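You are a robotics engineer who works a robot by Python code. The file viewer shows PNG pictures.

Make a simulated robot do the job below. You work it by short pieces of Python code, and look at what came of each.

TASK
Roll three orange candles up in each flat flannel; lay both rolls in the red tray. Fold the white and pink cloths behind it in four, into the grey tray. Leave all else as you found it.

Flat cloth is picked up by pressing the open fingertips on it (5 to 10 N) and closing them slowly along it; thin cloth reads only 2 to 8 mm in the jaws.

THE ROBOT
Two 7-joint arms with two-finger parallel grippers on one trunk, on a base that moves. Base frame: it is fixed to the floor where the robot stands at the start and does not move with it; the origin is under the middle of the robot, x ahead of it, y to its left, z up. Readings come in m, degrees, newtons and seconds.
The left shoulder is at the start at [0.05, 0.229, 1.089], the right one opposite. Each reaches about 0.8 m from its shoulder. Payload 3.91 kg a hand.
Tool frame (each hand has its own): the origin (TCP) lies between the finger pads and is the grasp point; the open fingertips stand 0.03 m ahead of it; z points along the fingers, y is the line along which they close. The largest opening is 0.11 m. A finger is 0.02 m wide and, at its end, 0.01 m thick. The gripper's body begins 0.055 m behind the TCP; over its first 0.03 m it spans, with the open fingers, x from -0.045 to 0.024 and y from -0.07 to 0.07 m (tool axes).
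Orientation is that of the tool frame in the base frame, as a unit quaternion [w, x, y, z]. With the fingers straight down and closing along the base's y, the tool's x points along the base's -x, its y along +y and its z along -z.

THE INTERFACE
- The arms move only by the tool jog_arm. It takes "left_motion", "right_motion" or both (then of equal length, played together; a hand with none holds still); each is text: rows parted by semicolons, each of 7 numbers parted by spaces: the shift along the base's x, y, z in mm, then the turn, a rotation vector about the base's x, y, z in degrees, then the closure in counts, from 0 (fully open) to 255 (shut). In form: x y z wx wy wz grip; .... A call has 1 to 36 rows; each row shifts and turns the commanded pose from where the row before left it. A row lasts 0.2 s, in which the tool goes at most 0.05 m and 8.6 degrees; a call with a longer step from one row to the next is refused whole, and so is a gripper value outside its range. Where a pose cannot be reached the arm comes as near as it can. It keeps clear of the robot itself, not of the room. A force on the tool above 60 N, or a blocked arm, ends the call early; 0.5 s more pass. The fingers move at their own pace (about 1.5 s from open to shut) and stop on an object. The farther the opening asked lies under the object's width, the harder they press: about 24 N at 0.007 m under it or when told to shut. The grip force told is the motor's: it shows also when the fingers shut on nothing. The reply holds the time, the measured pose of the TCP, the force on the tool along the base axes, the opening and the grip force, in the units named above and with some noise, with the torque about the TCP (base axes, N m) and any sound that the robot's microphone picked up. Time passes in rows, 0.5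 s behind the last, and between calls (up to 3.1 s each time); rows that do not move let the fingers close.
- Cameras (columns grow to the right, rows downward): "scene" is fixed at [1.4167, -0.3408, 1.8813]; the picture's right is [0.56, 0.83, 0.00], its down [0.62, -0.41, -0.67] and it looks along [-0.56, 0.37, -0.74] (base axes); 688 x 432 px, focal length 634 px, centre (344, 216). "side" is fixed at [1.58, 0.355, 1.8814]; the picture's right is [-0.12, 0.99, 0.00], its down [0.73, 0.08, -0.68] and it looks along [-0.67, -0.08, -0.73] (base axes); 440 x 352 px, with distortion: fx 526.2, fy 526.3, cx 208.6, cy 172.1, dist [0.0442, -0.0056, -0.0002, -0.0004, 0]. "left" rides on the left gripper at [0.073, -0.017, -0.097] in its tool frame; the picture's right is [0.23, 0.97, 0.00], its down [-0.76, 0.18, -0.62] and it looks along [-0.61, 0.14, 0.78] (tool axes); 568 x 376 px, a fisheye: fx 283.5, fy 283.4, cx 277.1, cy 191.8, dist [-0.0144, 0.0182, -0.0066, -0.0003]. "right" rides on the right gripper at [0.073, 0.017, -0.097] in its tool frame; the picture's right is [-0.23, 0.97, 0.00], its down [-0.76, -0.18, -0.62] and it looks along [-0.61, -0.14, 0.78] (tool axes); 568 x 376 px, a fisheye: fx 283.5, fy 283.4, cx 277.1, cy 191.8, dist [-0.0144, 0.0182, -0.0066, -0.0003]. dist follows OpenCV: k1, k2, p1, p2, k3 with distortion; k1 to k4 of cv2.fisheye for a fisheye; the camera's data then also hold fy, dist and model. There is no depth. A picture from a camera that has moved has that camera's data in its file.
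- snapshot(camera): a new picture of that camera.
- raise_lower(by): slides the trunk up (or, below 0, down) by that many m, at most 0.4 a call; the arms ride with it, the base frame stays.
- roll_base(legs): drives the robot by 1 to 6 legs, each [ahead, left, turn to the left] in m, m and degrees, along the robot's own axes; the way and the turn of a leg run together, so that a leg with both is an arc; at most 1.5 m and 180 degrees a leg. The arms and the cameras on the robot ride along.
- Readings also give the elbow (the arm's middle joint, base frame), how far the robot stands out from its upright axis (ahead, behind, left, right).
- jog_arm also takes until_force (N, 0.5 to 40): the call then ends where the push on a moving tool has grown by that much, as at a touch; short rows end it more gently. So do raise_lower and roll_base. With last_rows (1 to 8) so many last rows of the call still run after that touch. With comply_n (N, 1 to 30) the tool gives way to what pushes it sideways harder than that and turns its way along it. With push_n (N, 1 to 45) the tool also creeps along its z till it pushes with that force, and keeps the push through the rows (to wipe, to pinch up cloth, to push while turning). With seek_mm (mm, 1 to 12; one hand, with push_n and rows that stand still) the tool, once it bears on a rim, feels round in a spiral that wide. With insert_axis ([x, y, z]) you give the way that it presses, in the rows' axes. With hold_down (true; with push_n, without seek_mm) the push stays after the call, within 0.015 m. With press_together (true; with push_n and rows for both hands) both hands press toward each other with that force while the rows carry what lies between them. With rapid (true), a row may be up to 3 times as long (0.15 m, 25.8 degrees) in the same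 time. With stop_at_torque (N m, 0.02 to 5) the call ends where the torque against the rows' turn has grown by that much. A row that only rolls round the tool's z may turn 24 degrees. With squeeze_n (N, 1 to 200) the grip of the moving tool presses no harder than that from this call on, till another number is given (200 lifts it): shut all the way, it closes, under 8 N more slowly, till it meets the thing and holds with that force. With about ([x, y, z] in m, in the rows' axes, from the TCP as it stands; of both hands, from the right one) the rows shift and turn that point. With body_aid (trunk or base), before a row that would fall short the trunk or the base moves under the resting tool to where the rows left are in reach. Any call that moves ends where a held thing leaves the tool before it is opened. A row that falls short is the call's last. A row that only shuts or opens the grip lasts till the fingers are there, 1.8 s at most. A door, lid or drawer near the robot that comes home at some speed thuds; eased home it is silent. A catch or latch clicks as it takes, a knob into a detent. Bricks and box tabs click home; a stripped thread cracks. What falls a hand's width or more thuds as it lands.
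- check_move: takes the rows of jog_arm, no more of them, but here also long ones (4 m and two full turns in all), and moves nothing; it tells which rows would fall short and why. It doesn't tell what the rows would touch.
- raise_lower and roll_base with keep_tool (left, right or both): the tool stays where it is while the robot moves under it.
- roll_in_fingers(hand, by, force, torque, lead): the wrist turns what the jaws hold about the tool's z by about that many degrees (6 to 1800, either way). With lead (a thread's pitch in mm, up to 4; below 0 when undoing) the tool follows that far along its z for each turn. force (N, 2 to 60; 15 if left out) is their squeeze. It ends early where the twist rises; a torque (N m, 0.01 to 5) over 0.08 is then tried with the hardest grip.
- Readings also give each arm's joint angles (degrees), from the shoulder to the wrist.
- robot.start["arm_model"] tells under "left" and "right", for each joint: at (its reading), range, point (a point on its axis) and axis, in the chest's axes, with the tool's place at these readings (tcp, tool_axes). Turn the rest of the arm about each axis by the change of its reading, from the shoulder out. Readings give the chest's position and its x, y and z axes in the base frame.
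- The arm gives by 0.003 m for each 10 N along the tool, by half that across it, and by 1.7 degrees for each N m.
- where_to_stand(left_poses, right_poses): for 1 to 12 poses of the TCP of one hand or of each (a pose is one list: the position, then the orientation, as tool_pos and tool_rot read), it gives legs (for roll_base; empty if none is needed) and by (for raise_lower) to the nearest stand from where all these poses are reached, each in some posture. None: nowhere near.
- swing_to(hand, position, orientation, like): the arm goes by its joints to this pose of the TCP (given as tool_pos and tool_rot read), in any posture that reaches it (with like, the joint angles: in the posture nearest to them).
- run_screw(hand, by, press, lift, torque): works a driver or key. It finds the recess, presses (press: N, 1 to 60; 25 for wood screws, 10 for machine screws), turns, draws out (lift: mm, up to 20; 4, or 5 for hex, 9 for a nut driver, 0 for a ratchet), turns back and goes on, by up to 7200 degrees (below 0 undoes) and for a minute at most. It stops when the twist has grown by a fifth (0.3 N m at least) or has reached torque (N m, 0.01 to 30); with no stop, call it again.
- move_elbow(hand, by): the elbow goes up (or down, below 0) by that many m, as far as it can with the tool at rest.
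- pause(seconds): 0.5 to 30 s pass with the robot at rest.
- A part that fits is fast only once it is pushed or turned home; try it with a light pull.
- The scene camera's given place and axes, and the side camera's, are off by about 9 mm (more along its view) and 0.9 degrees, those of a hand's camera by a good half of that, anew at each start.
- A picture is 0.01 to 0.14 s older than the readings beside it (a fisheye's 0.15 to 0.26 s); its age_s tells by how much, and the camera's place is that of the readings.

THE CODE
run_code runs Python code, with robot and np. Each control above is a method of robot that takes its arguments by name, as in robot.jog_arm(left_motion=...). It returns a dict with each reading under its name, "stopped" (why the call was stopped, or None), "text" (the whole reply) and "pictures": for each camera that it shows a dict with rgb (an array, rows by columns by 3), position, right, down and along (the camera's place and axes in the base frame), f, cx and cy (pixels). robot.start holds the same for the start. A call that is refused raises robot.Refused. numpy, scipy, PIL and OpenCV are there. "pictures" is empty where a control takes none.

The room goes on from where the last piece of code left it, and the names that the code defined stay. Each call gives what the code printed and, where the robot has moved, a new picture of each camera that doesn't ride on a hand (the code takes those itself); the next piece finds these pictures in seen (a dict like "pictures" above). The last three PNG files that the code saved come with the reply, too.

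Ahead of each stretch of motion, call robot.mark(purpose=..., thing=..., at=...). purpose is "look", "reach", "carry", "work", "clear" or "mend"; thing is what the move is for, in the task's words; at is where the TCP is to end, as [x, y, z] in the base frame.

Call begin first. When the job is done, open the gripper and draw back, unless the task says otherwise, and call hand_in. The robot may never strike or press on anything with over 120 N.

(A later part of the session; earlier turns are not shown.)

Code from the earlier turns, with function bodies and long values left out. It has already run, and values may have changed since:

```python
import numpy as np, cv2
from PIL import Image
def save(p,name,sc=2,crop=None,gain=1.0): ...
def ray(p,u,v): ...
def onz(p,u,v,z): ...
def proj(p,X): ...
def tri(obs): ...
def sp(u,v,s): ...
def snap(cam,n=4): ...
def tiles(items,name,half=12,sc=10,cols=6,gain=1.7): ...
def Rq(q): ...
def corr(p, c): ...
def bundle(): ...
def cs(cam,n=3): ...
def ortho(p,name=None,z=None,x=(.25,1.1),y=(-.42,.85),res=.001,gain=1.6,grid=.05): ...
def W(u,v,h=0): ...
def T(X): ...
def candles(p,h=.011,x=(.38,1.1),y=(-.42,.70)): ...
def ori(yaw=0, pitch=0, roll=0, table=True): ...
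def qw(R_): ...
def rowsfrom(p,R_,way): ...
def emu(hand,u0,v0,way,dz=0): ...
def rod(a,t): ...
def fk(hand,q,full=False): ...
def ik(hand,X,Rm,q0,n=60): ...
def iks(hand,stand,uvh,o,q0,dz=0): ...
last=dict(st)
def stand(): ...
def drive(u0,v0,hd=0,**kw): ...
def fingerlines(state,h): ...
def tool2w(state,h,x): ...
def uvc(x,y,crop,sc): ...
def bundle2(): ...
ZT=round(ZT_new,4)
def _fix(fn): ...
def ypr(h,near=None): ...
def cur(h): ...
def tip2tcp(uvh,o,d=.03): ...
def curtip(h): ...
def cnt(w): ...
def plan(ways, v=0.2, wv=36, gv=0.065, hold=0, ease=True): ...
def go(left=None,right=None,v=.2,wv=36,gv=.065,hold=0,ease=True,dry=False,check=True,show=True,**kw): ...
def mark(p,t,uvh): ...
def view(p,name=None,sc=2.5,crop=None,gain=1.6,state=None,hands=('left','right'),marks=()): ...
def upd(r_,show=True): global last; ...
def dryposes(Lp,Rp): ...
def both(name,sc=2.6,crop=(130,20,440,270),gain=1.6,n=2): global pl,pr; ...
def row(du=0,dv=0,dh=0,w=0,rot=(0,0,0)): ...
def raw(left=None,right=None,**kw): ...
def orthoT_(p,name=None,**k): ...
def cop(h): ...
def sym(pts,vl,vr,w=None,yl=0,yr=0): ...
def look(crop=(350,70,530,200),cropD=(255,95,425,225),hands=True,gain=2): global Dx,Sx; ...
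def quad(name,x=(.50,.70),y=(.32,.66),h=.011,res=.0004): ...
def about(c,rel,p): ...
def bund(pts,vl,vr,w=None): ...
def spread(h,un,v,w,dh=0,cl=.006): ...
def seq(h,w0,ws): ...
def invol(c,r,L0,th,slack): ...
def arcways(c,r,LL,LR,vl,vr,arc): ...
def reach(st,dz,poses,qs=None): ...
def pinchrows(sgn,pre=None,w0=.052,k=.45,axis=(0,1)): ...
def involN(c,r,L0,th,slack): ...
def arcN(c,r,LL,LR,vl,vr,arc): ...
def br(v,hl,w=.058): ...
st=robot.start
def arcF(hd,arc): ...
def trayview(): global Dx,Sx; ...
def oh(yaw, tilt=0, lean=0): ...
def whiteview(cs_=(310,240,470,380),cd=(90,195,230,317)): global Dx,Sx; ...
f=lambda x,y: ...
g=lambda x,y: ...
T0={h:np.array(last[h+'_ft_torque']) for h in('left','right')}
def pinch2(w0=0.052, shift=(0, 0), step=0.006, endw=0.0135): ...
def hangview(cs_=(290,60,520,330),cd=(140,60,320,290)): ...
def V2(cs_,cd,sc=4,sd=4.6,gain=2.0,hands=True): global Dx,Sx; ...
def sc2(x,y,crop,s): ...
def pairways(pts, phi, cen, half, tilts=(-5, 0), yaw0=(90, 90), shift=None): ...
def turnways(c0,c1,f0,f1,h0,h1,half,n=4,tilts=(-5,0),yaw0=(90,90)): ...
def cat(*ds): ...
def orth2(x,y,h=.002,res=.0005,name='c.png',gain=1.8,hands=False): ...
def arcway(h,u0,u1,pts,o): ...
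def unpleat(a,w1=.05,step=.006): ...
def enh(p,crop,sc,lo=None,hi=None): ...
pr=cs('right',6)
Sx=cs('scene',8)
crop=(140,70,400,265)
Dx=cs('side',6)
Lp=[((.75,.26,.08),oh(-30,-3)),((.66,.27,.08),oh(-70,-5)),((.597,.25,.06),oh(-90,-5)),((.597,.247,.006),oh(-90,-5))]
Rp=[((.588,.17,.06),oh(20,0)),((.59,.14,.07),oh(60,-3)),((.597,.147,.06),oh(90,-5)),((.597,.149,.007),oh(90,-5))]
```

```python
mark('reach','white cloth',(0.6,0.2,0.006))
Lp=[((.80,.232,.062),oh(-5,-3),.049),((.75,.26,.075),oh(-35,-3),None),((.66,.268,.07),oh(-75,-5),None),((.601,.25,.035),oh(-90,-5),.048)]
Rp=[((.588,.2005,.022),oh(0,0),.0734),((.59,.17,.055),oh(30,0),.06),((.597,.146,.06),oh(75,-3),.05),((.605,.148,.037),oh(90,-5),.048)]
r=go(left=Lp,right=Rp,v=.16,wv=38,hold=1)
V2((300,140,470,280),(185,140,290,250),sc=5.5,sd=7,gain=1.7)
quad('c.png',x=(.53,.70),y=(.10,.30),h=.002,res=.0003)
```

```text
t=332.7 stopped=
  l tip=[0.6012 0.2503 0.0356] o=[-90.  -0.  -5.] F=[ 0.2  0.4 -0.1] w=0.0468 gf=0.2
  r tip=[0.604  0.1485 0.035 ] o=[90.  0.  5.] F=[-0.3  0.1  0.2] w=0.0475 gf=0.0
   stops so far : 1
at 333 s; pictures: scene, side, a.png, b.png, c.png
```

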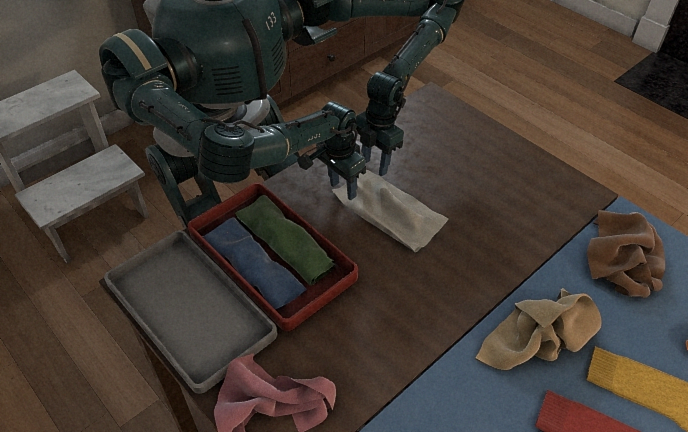

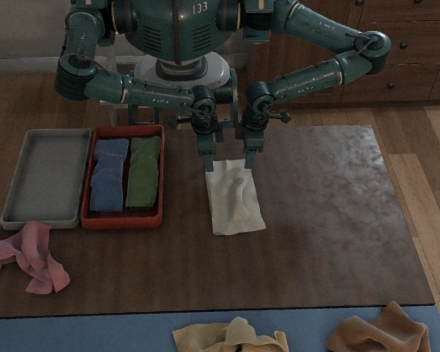

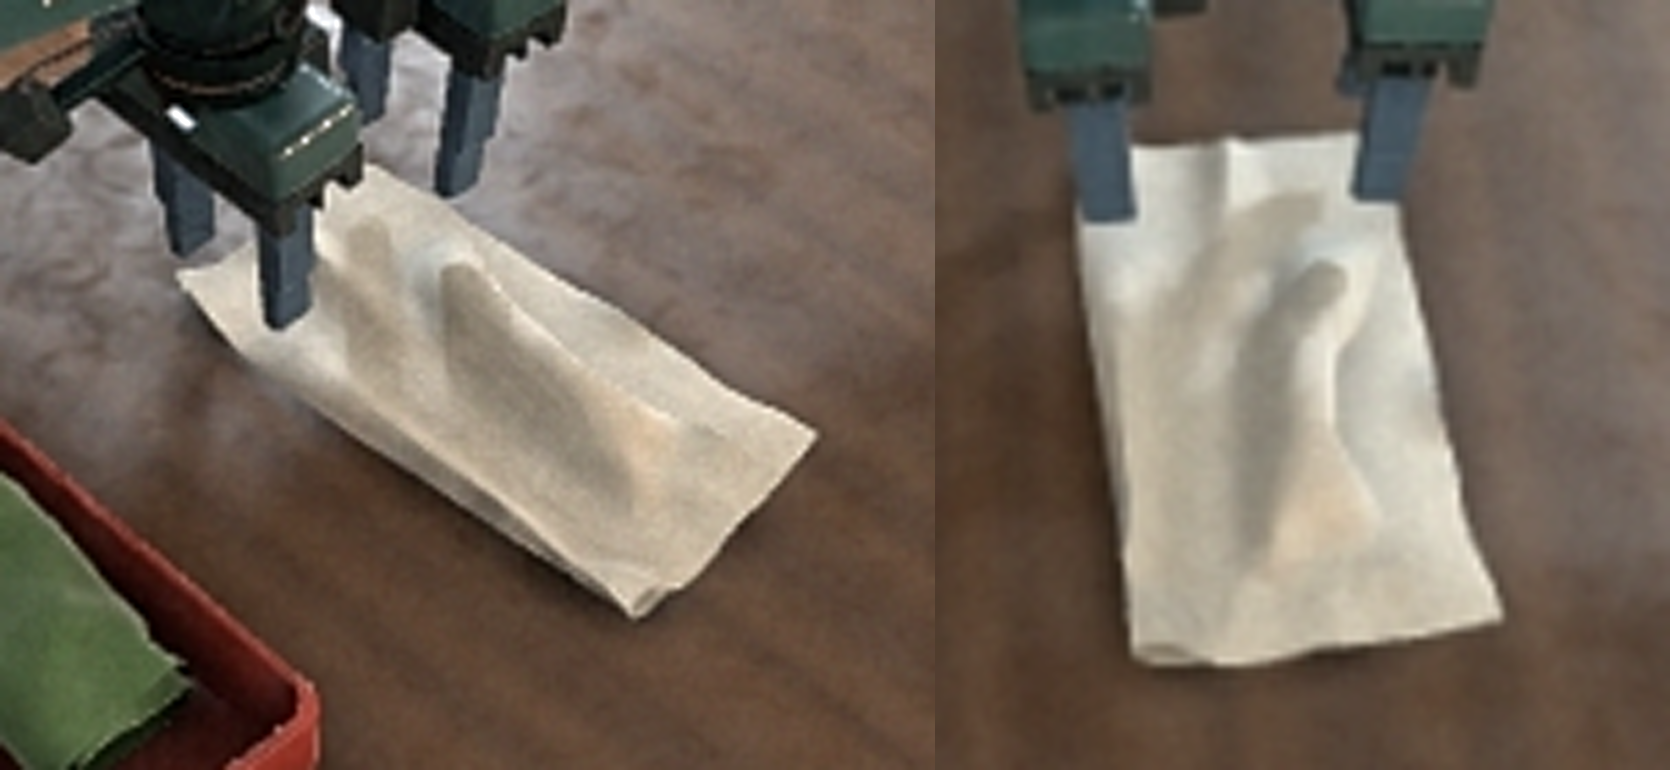

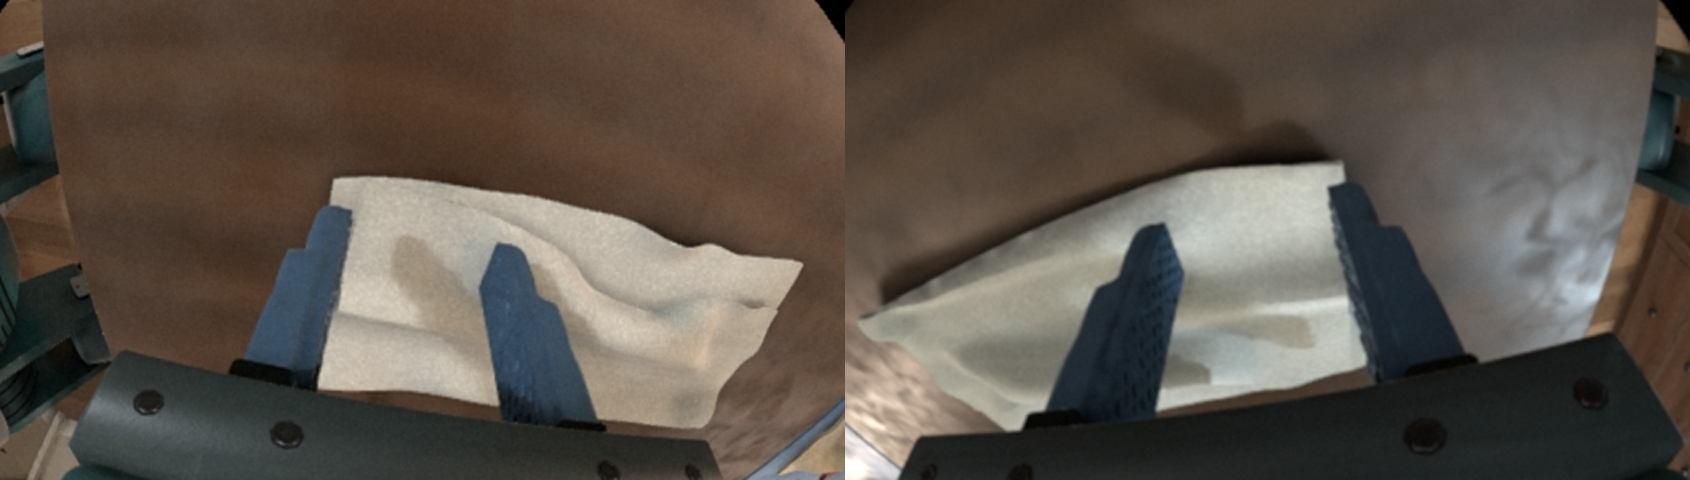

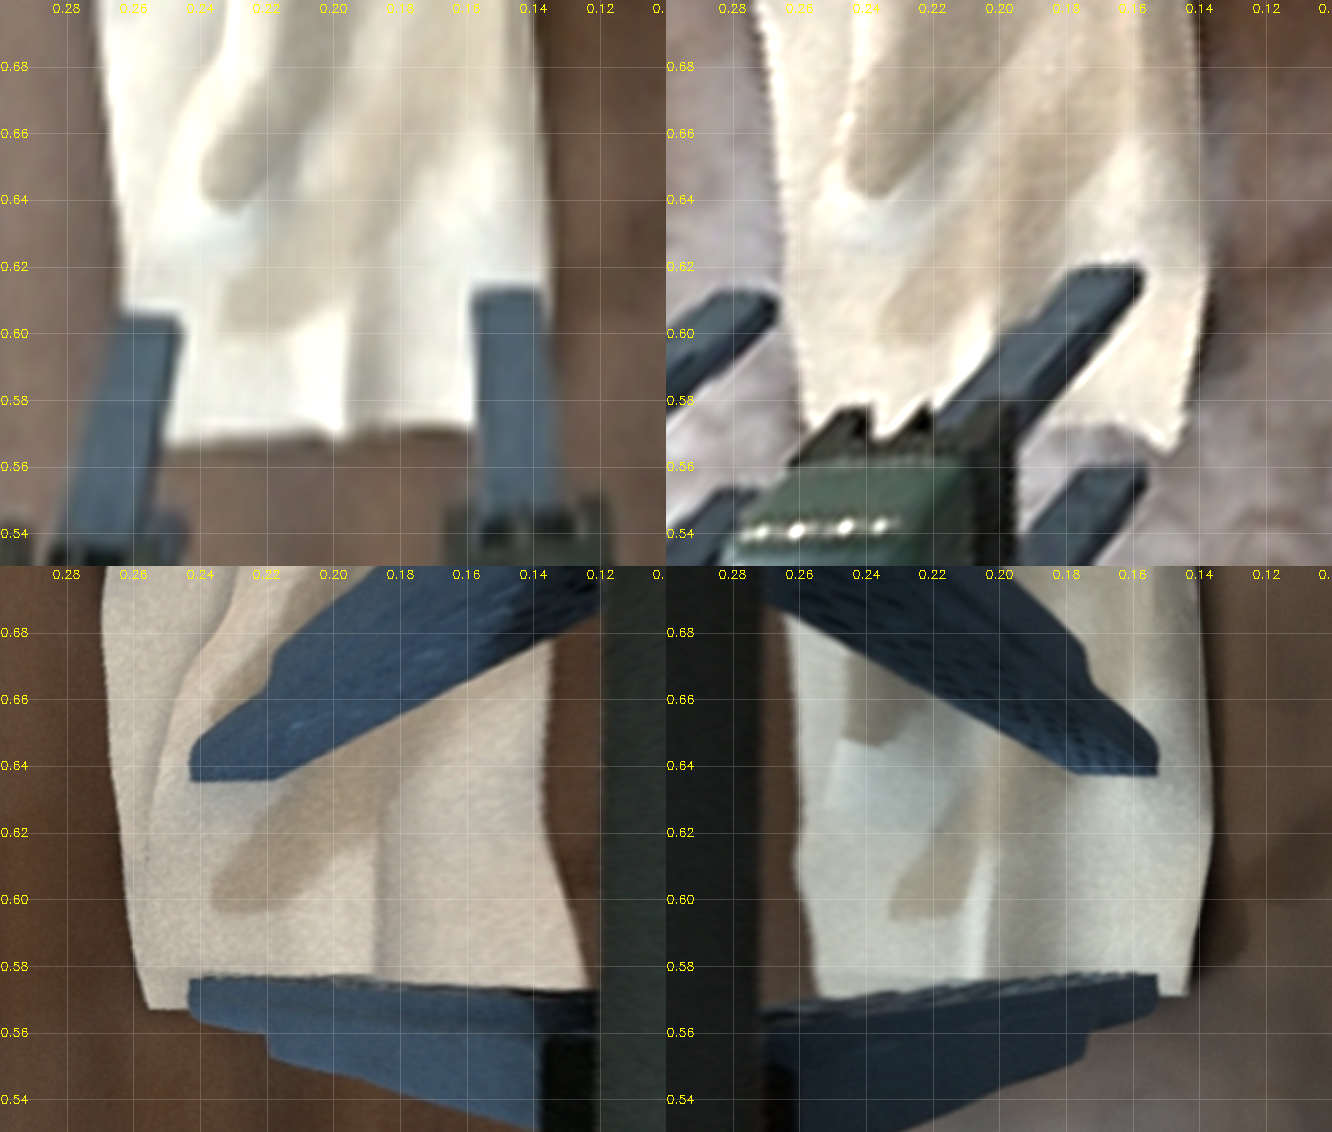

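```python
for h in('left','right'): T0[h]=np.array(last[h+'_ft_torque'])
Lp=[((.6005,.2425,.02),oh(-90,-4.5),None),((.6005,.2415,.0085),oh(-90,-4.5),None)]
Rp=[((.605,.1495,.021),oh(90,-4.5),None),((.605,.1495,.0105),oh(90,-4.5),None)]
r=go(left=Lp,right=Rp,v=.06)
r=raw(left=[row(dh=-.001,w=.048)]*1+[row(w=.048)]*4,right=[row(dh=-.001,w=.048)]*1+[row(w=.048)]*4,push_n=8)
print(cop('left'),cop('right'))
both('b.png',sc=2.4,n=4)
```

```text
t=333.9 stopped=
  l tip=[0.6015 0.2414 0.0086] o=[-90.   0.  -4.] F=[-0.2  0.4  0. ] w=0.0468 gf=0.1
  r tip=[0.6049 0.15   0.0104] o=[90. -0.  5.] F=[-0.5  0.1  0.2] w=0.0475 gf=0.1
   stops so far : 1
t=335.2 stopped=
  l tip=[0.6017 0.241  0.0058] o=[-90.  -0.  -4.] F=[-1.2  1.4  9.6] w=0.0466 gf=0.1
  r tip=[0.6048 0.1501 0.0075] o=[90. -0.  5.] F=[ 0.1 -0.6  7.1] w=0.0475 gf=0.0
   left_mean force : [-1.05, 1.23, 8.56]
   right_mean force : [0.06, -0.62, 8.14]
   stops so far : 1
(array([0.0202, 0.0042]), array([ 0.09, -0.16,  0.02])) (array([-0.0234, -0.0111]), array([-0.1 ,  0.17,  0.03]))
at 335 s; pictures: scene, side, b.png
```

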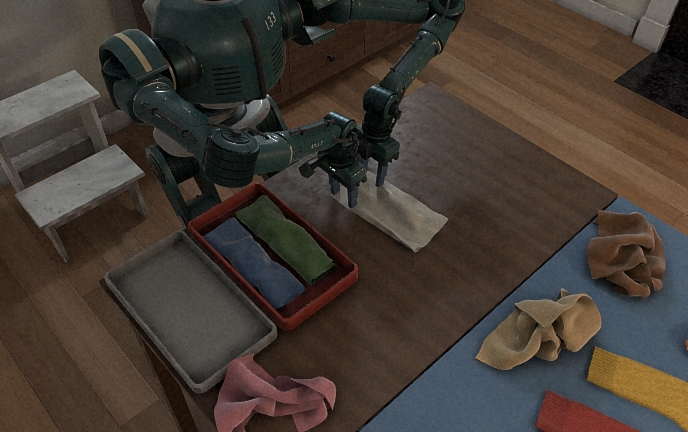

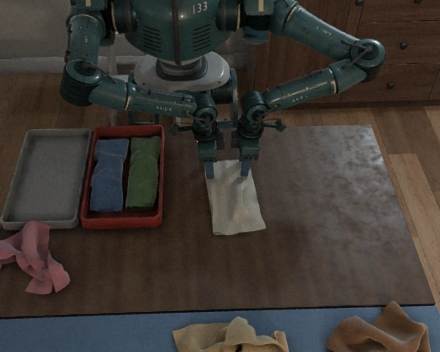

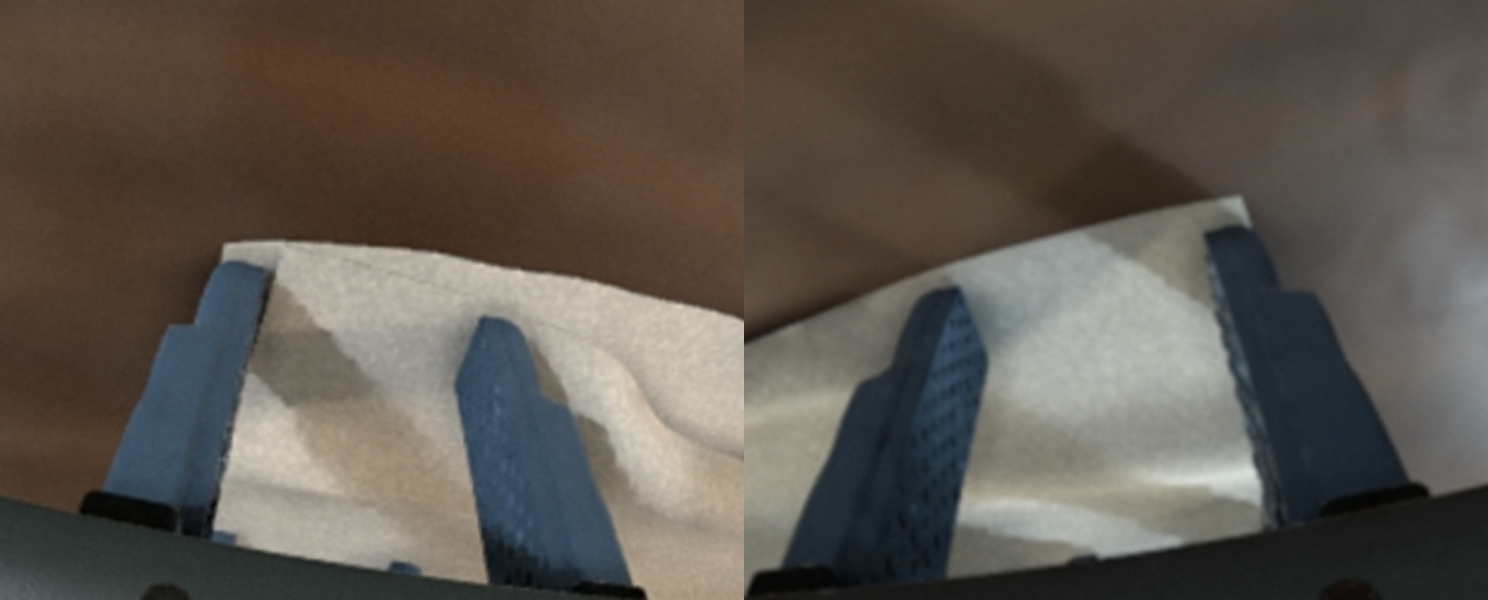

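```python
print(last['time_s'],curtip('left').round(4),curtip('right').round(4))
mark('work','white cloth',(0.622,0.196,0.006))
r=raw(left=[row(w=.048,rot=(0,-.45,0))]*2+[row(w=.048)]*2,right=[row(w=.048,rot=(0,.25,0))]*2+[row(w=.048)]*2,push_n=8)
print(cop('left'),cop('right'))
```

```text
335.2 [0.6017 0.241  0.0058] [0.6048 0.1501 0.0075]
t=336.2 stopped=
  l tip=[0.6015 0.241  0.0059] o=[-90.  -1.  -4.] F=[0.2 1.3 7.7] w=0.0466 gf=0.0
  r tip=[0.6049 0.1503 0.0073] o=[90.  0.  4.] F=[ 0.1 -0.9  6.6] w=0.0475 gf=0.0
   left_mean force : [-0.03, 1.35, 7.95]
   right_mean force : [-0.13, -0.89, 7.75]
   stops so far : 1
(array([-0.0153,  0.0089]), array([ 0.11,  0.11, -0.01])) (array([-0.0295, -0.01  ]), array([-0.09,  0.2 ,  0.04]))
at 336 s; pictures: scene, side
```

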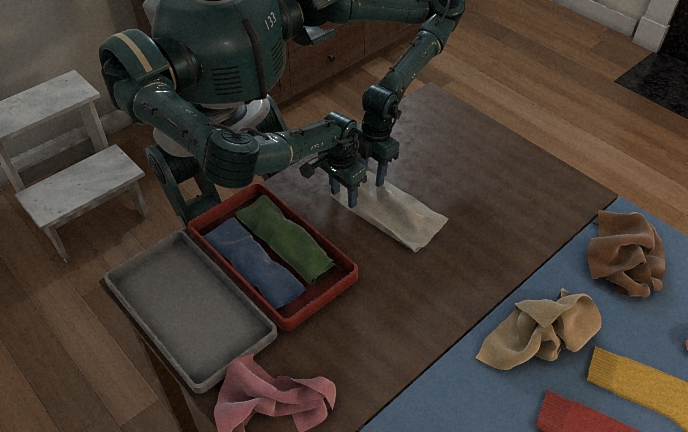

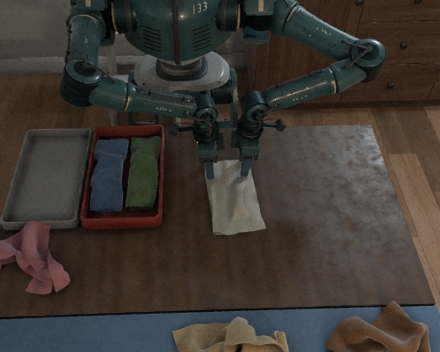

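```python
r=raw(left=[row(w=.048,rot=(0,.1,0))]*2+[row(w=.048)]*2,right=[row(w=.048,rot=(0,.5,0))]*2+[row(w=.048)]*2,push_n=8)
print(cop('left'),cop('right'))
```

```text
t=337.2 stopped=
  l tip=[0.6015 0.241  0.0059] o=[-90.  -1.  -4.] F=[0.3 1.3 5.8] w=0.0466 gf=0.1
  r tip=[0.6048 0.1505 0.0072] o=[90.  1.  4.] F=[-0.7 -1.7 10.2] w=0.0476 gf=0.9
   left_mean force : [0.02, 1.31, 7.58]
   right_mean force : [0.96, -0.36, 7.34]
   stops so far : 1
(array([-0.0132,  0.0038]), array([ 0.06,  0.06, -0.01])) (array([ 0.0104, -0.0113]), array([-0.16, -0.08, -0.03]))
at 337 s; pictures: scene, side
```

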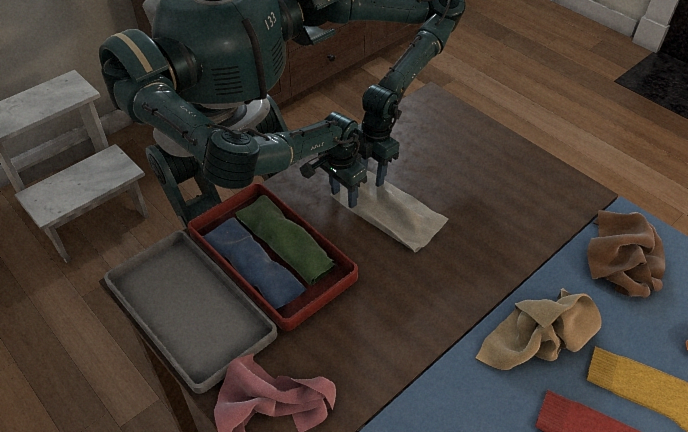

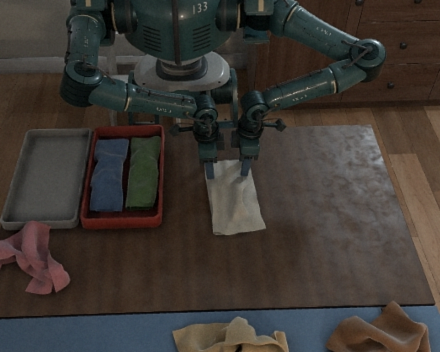

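```python
rows=pinch2(.047,shift=(.42,0))
r=raw(left=rows,right=rows,push_n=8)
V2((300,140,470,280),(185,140,290,250),sc=5.5,sd=7,gain=1.7,hands=False)
both('b.png',sc=2.6,n=4)
```

```text
t=339.3 stopped=
  l tip=[0.6196 0.2406 0.006 ] o=[-90.  -1.  -5.] F=[-1.5 -0.9  8.6] w=0.0067 gf=4.5
  r tip=[0.6222 0.1508 0.0072] o=[90.  1.  4.] F=[-2.4  0.9  7.2] w=0.0015 gf=24.1
   left_mean force : [-1.86, -0.83, 7.9]
   right_mean force : [-2.18, 0.09, 8.48]
   stops so far : 1
at 339 s; pictures: scene, side, a.png, b.png
```

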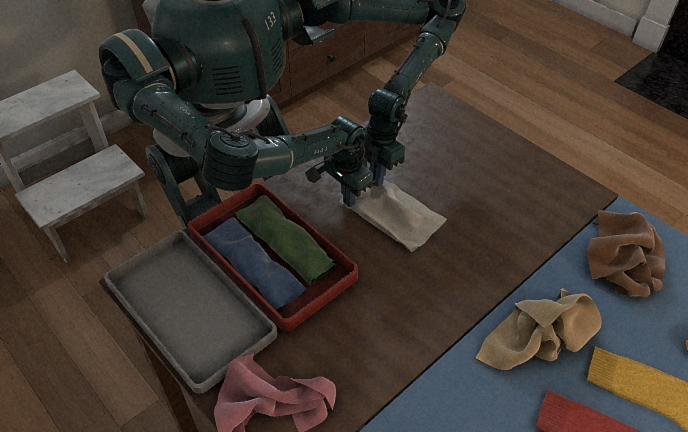

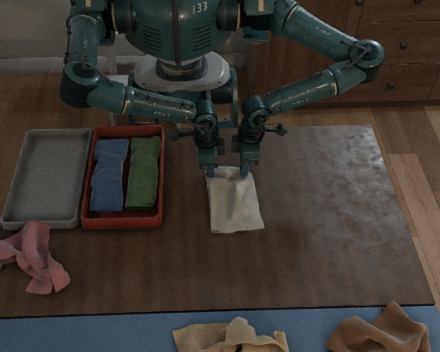

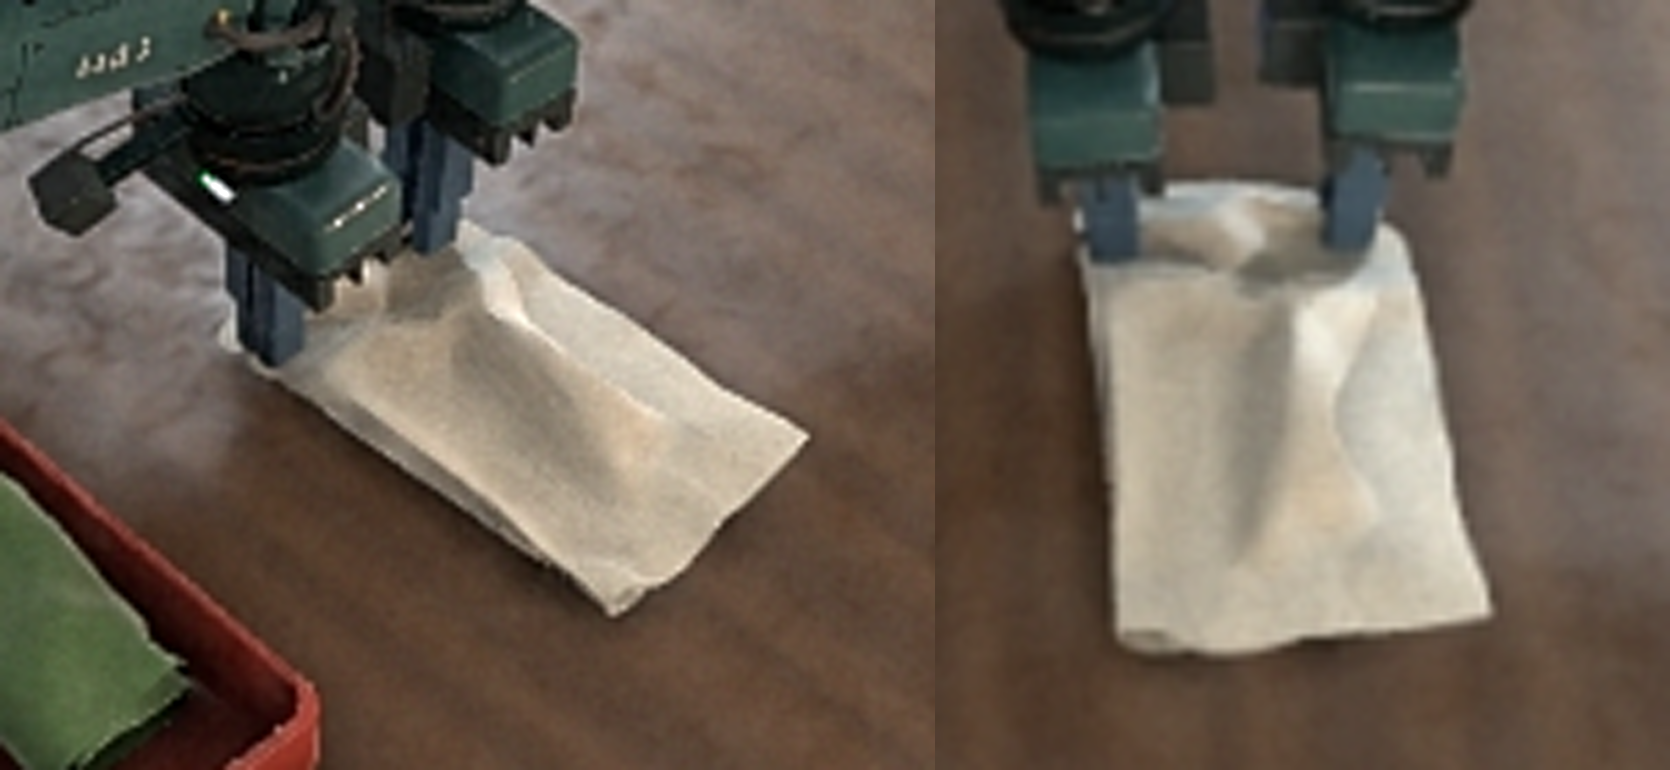

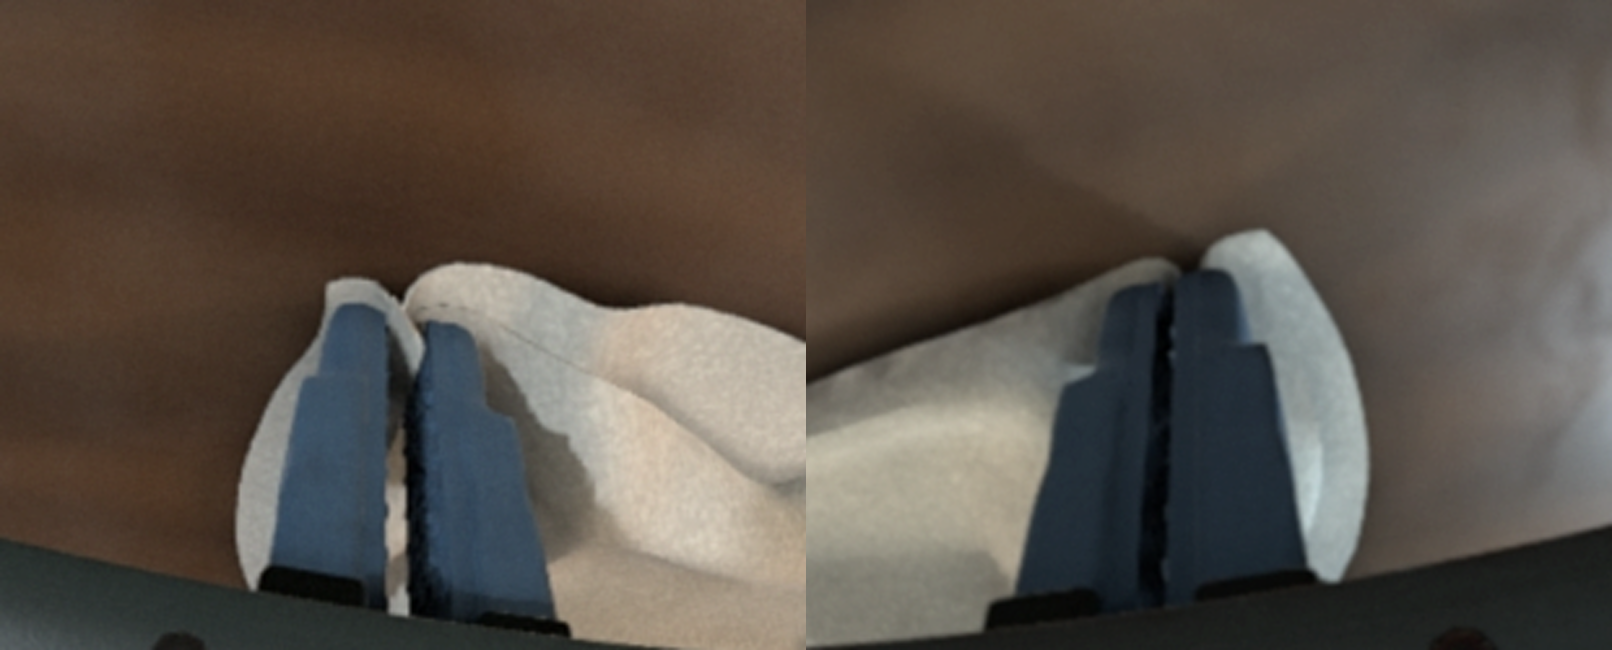

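```python
mark('carry','white cloth',(0.66,0.196,0.07))
r=raw(left=[row(dh=.001),row(dh=.001),row(dh=.0007),row(dh=.0003)],right=[row(dh=.001),row(dh=.001),row(dh=.0007),row(dh=.0003)])
if last['left_gripper_force']>15:
    r=go(left=[((.624,.2415,.03),oh(-90,-4.5),None),((.64,.243,.065),None,None)],right=[((.626,.150,.031),oh(90,-4.5),None),((.642,.1495,.067),None,None)],v=.08)
V2((300,120,470,260),(185,120,290,230),sc=5.5,sd=7,gain=1.7,hands=False)
both('b.png',sc=2.4,n=4,crop=(100,60,470,330))
```

```text
t=340.8 stopped=
  l tip=[0.62   0.2412 0.0064] o=[-90.  -1.  -5.] F=[0.  0.1 2.5] w=0.0027 gf=24.1
  r tip=[0.6229 0.1498 0.0076] o=[90.  1.  4.] F=[-0.2  0.7  0.4] w=0.0015 gf=23.8
   stops so far : 1
t=342.2 stopped=
  l tip=[0.6395 0.2431 0.0646] o=[-90.  -0.  -4.] F=[0.  0.4 0. ] w=0.0027 gf=24.2
  r tip=[0.6426 0.1499 0.0667] o=[90. -0.  5.] F=[-0.5  0.2  0. ] w=0.0015 gf=23.5
   stops so far : 1
at 342 s; pictures: scene, side, a.png, b.png
```

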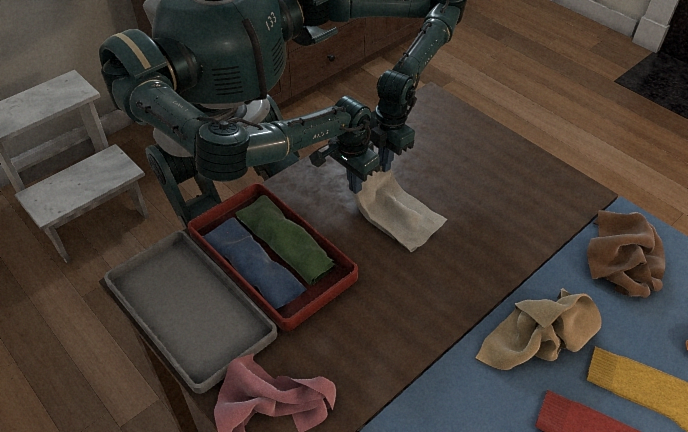

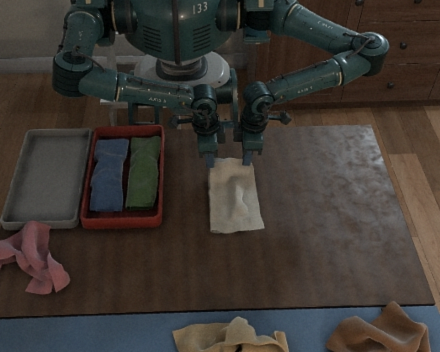

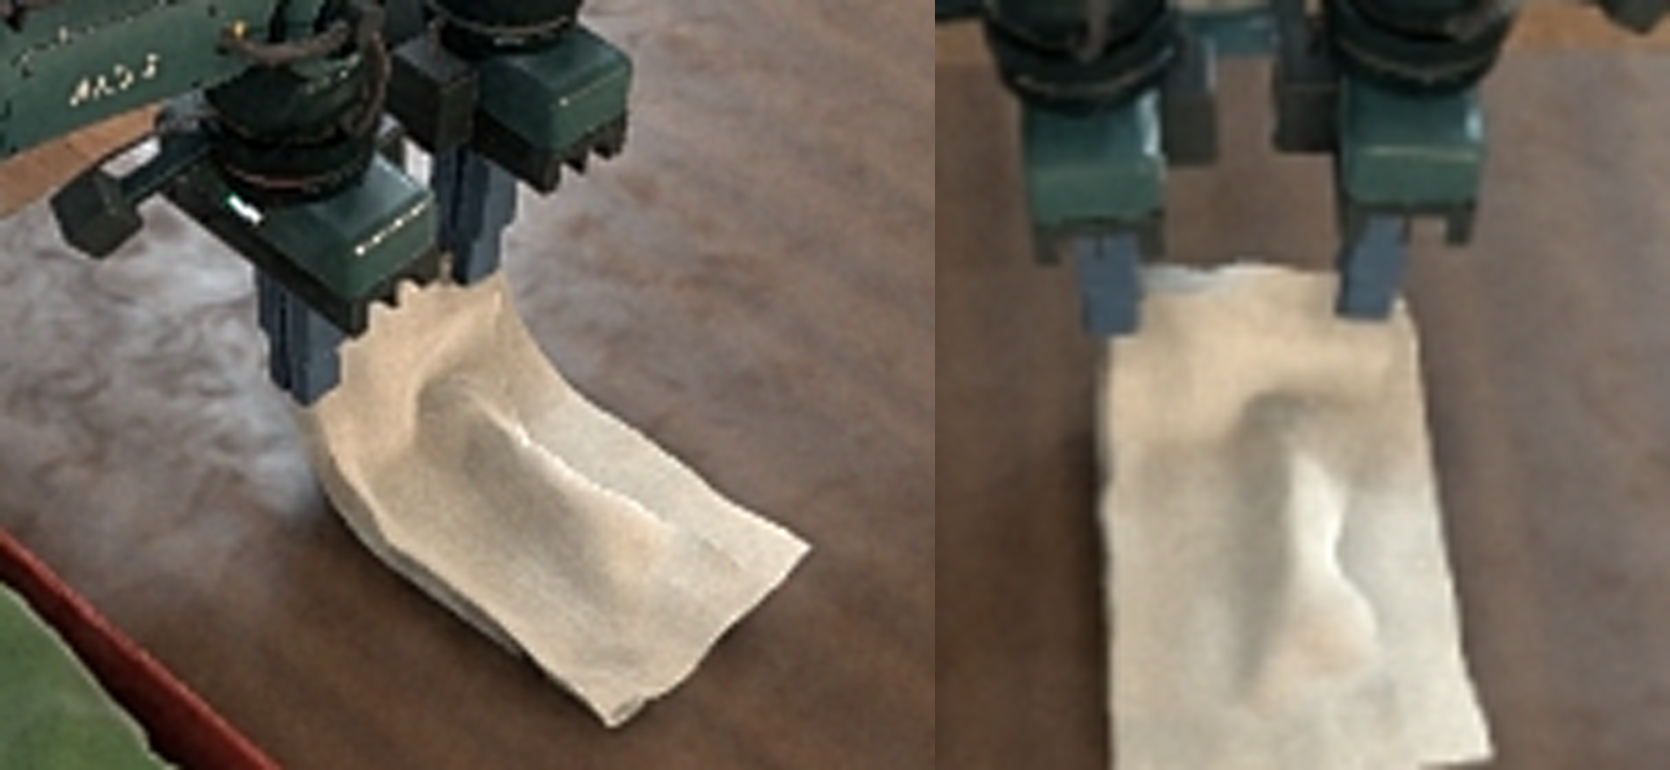

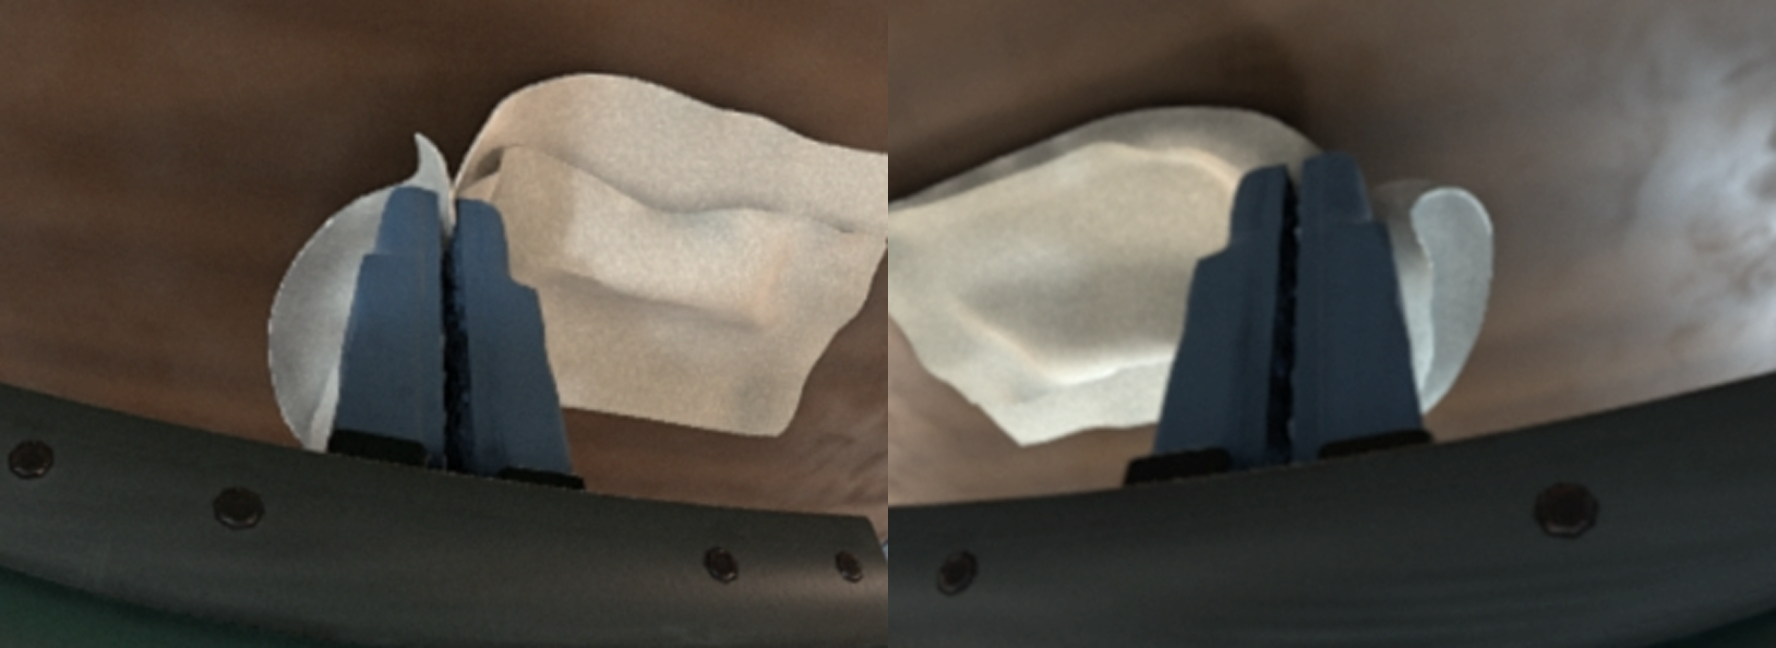

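```python
print({k:v for k,v in last.items() if 'stand' in k or 'robot' in k or 'chest' in k})
view(Sx,'a.png',sc=3.2,crop=(0,30,300,432),gain=2)
view(Dx,'b.png',sc=4,crop=(0,0,300,240),gain=2)
```

```text
{'robot x, y, heading': [0.27, 0.1085, 8.3], 'stands out': [0.42, 0.3, 0.53, 0.3], 'chest position': [0.2708, 0.1077, 1.1319], 'chest axes': [[0.9898, 0.1428, 0.0], [-0.1428, 0.9898, 0.0001], [0.0, -0.0001, 1.0]]}
at 342 s; pictures: a.png, b.png
```

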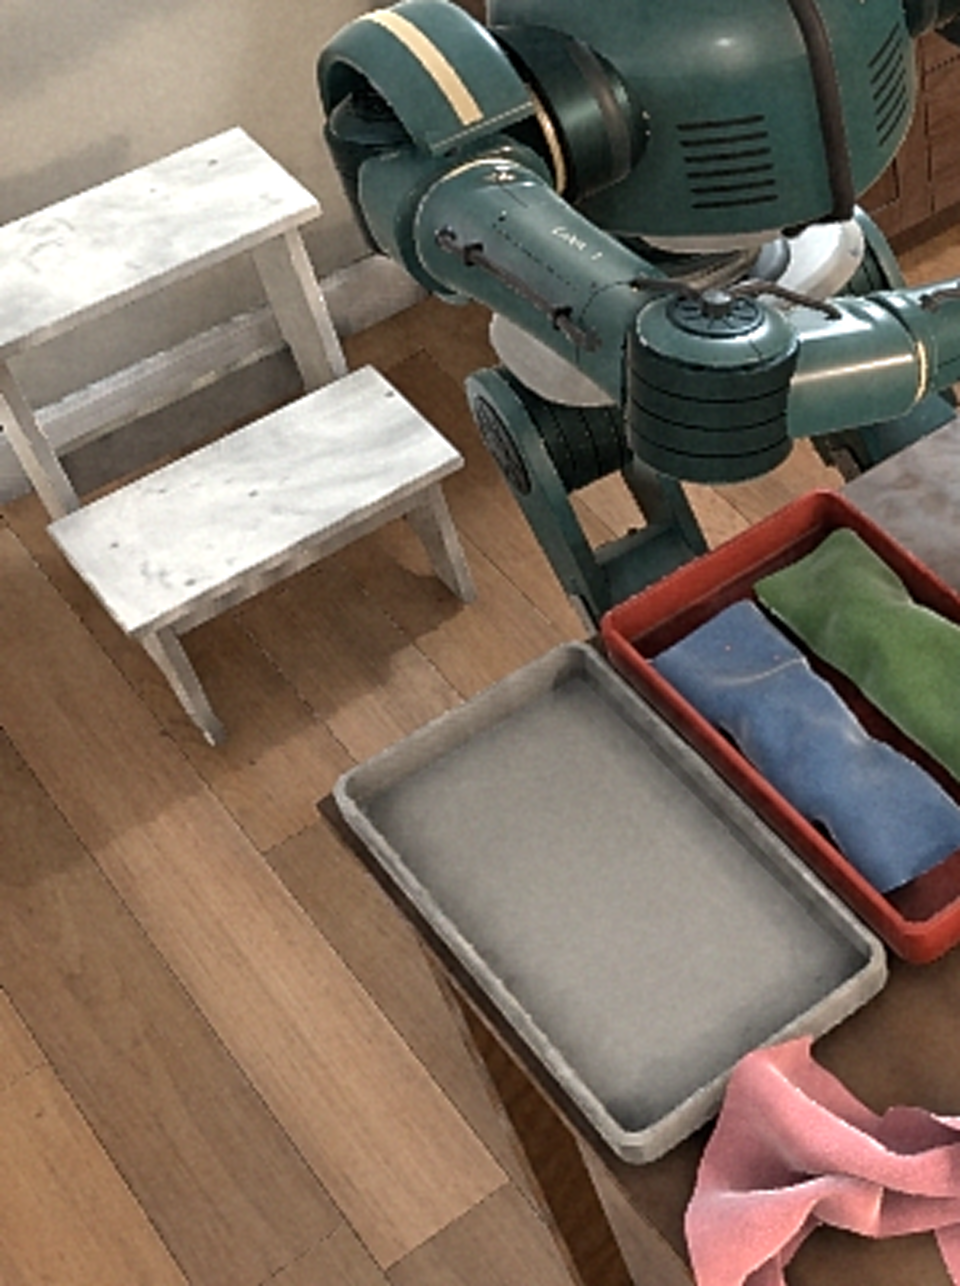

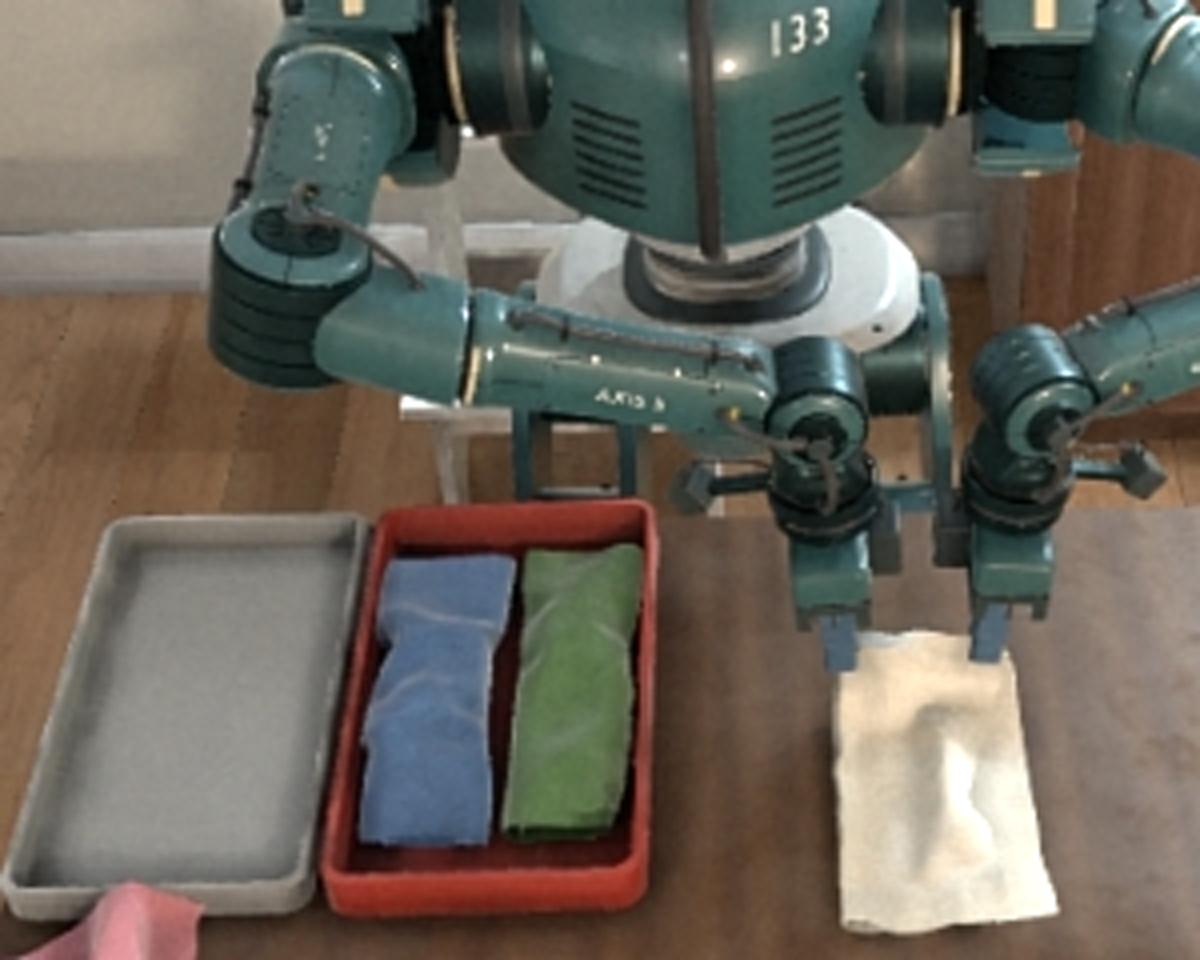

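```python
print(st['stands out'])
for nm,(x,y) in dict(stool1=(215,745),stool2=(470,600)).items():
    px=sc2(x,y,(0,30),3.2); print(nm,T(onz(Sx,*px,0)).round(3))
for nm,(x,y) in dict(leg_a=(465,1000),leg_b=(565,1260)).items():
    px=sc2(x,y,(0,30),3.2); print(nm,[T(onz(Sx,*px,z)).round(3) for z in(0,.2,.4,.6,.7)])
S0=st['pictures']['scene']; D0=st['pictures']['side']
view(S0,'a.png',sc=2.4,gain=2); view(D0,'b.png',sc=3,gain=2)
both('c.png',sc=1.6,crop=(0,0,568,376),gain=2.2)
```

```text
[0.41, 0.3, 0.57, 0.33]
stool1 [-0.389 -0.33  -0.795]
stool2 [-0.389  0.007 -0.795]
leg_a [array([ 0.101, -0.289, -0.795]), array([ 0.234, -0.316, -0.595]), array([ 0.367, -0.342, -0.395]), array([ 0.501, -0.369, -0.195]), array([ 0.567, -0.382, -0.095])]
leg_b [array([ 0.414, -0.365, -0.795]), array([ 0.514, -0.383, -0.595]), array([ 0.614, -0.402, -0.395]), array([ 0.714, -0.42 , -0.195]), array([ 0.764, -0.429, -0.095])]
at 342 s; pictures: a.png, b.png, c.png
```

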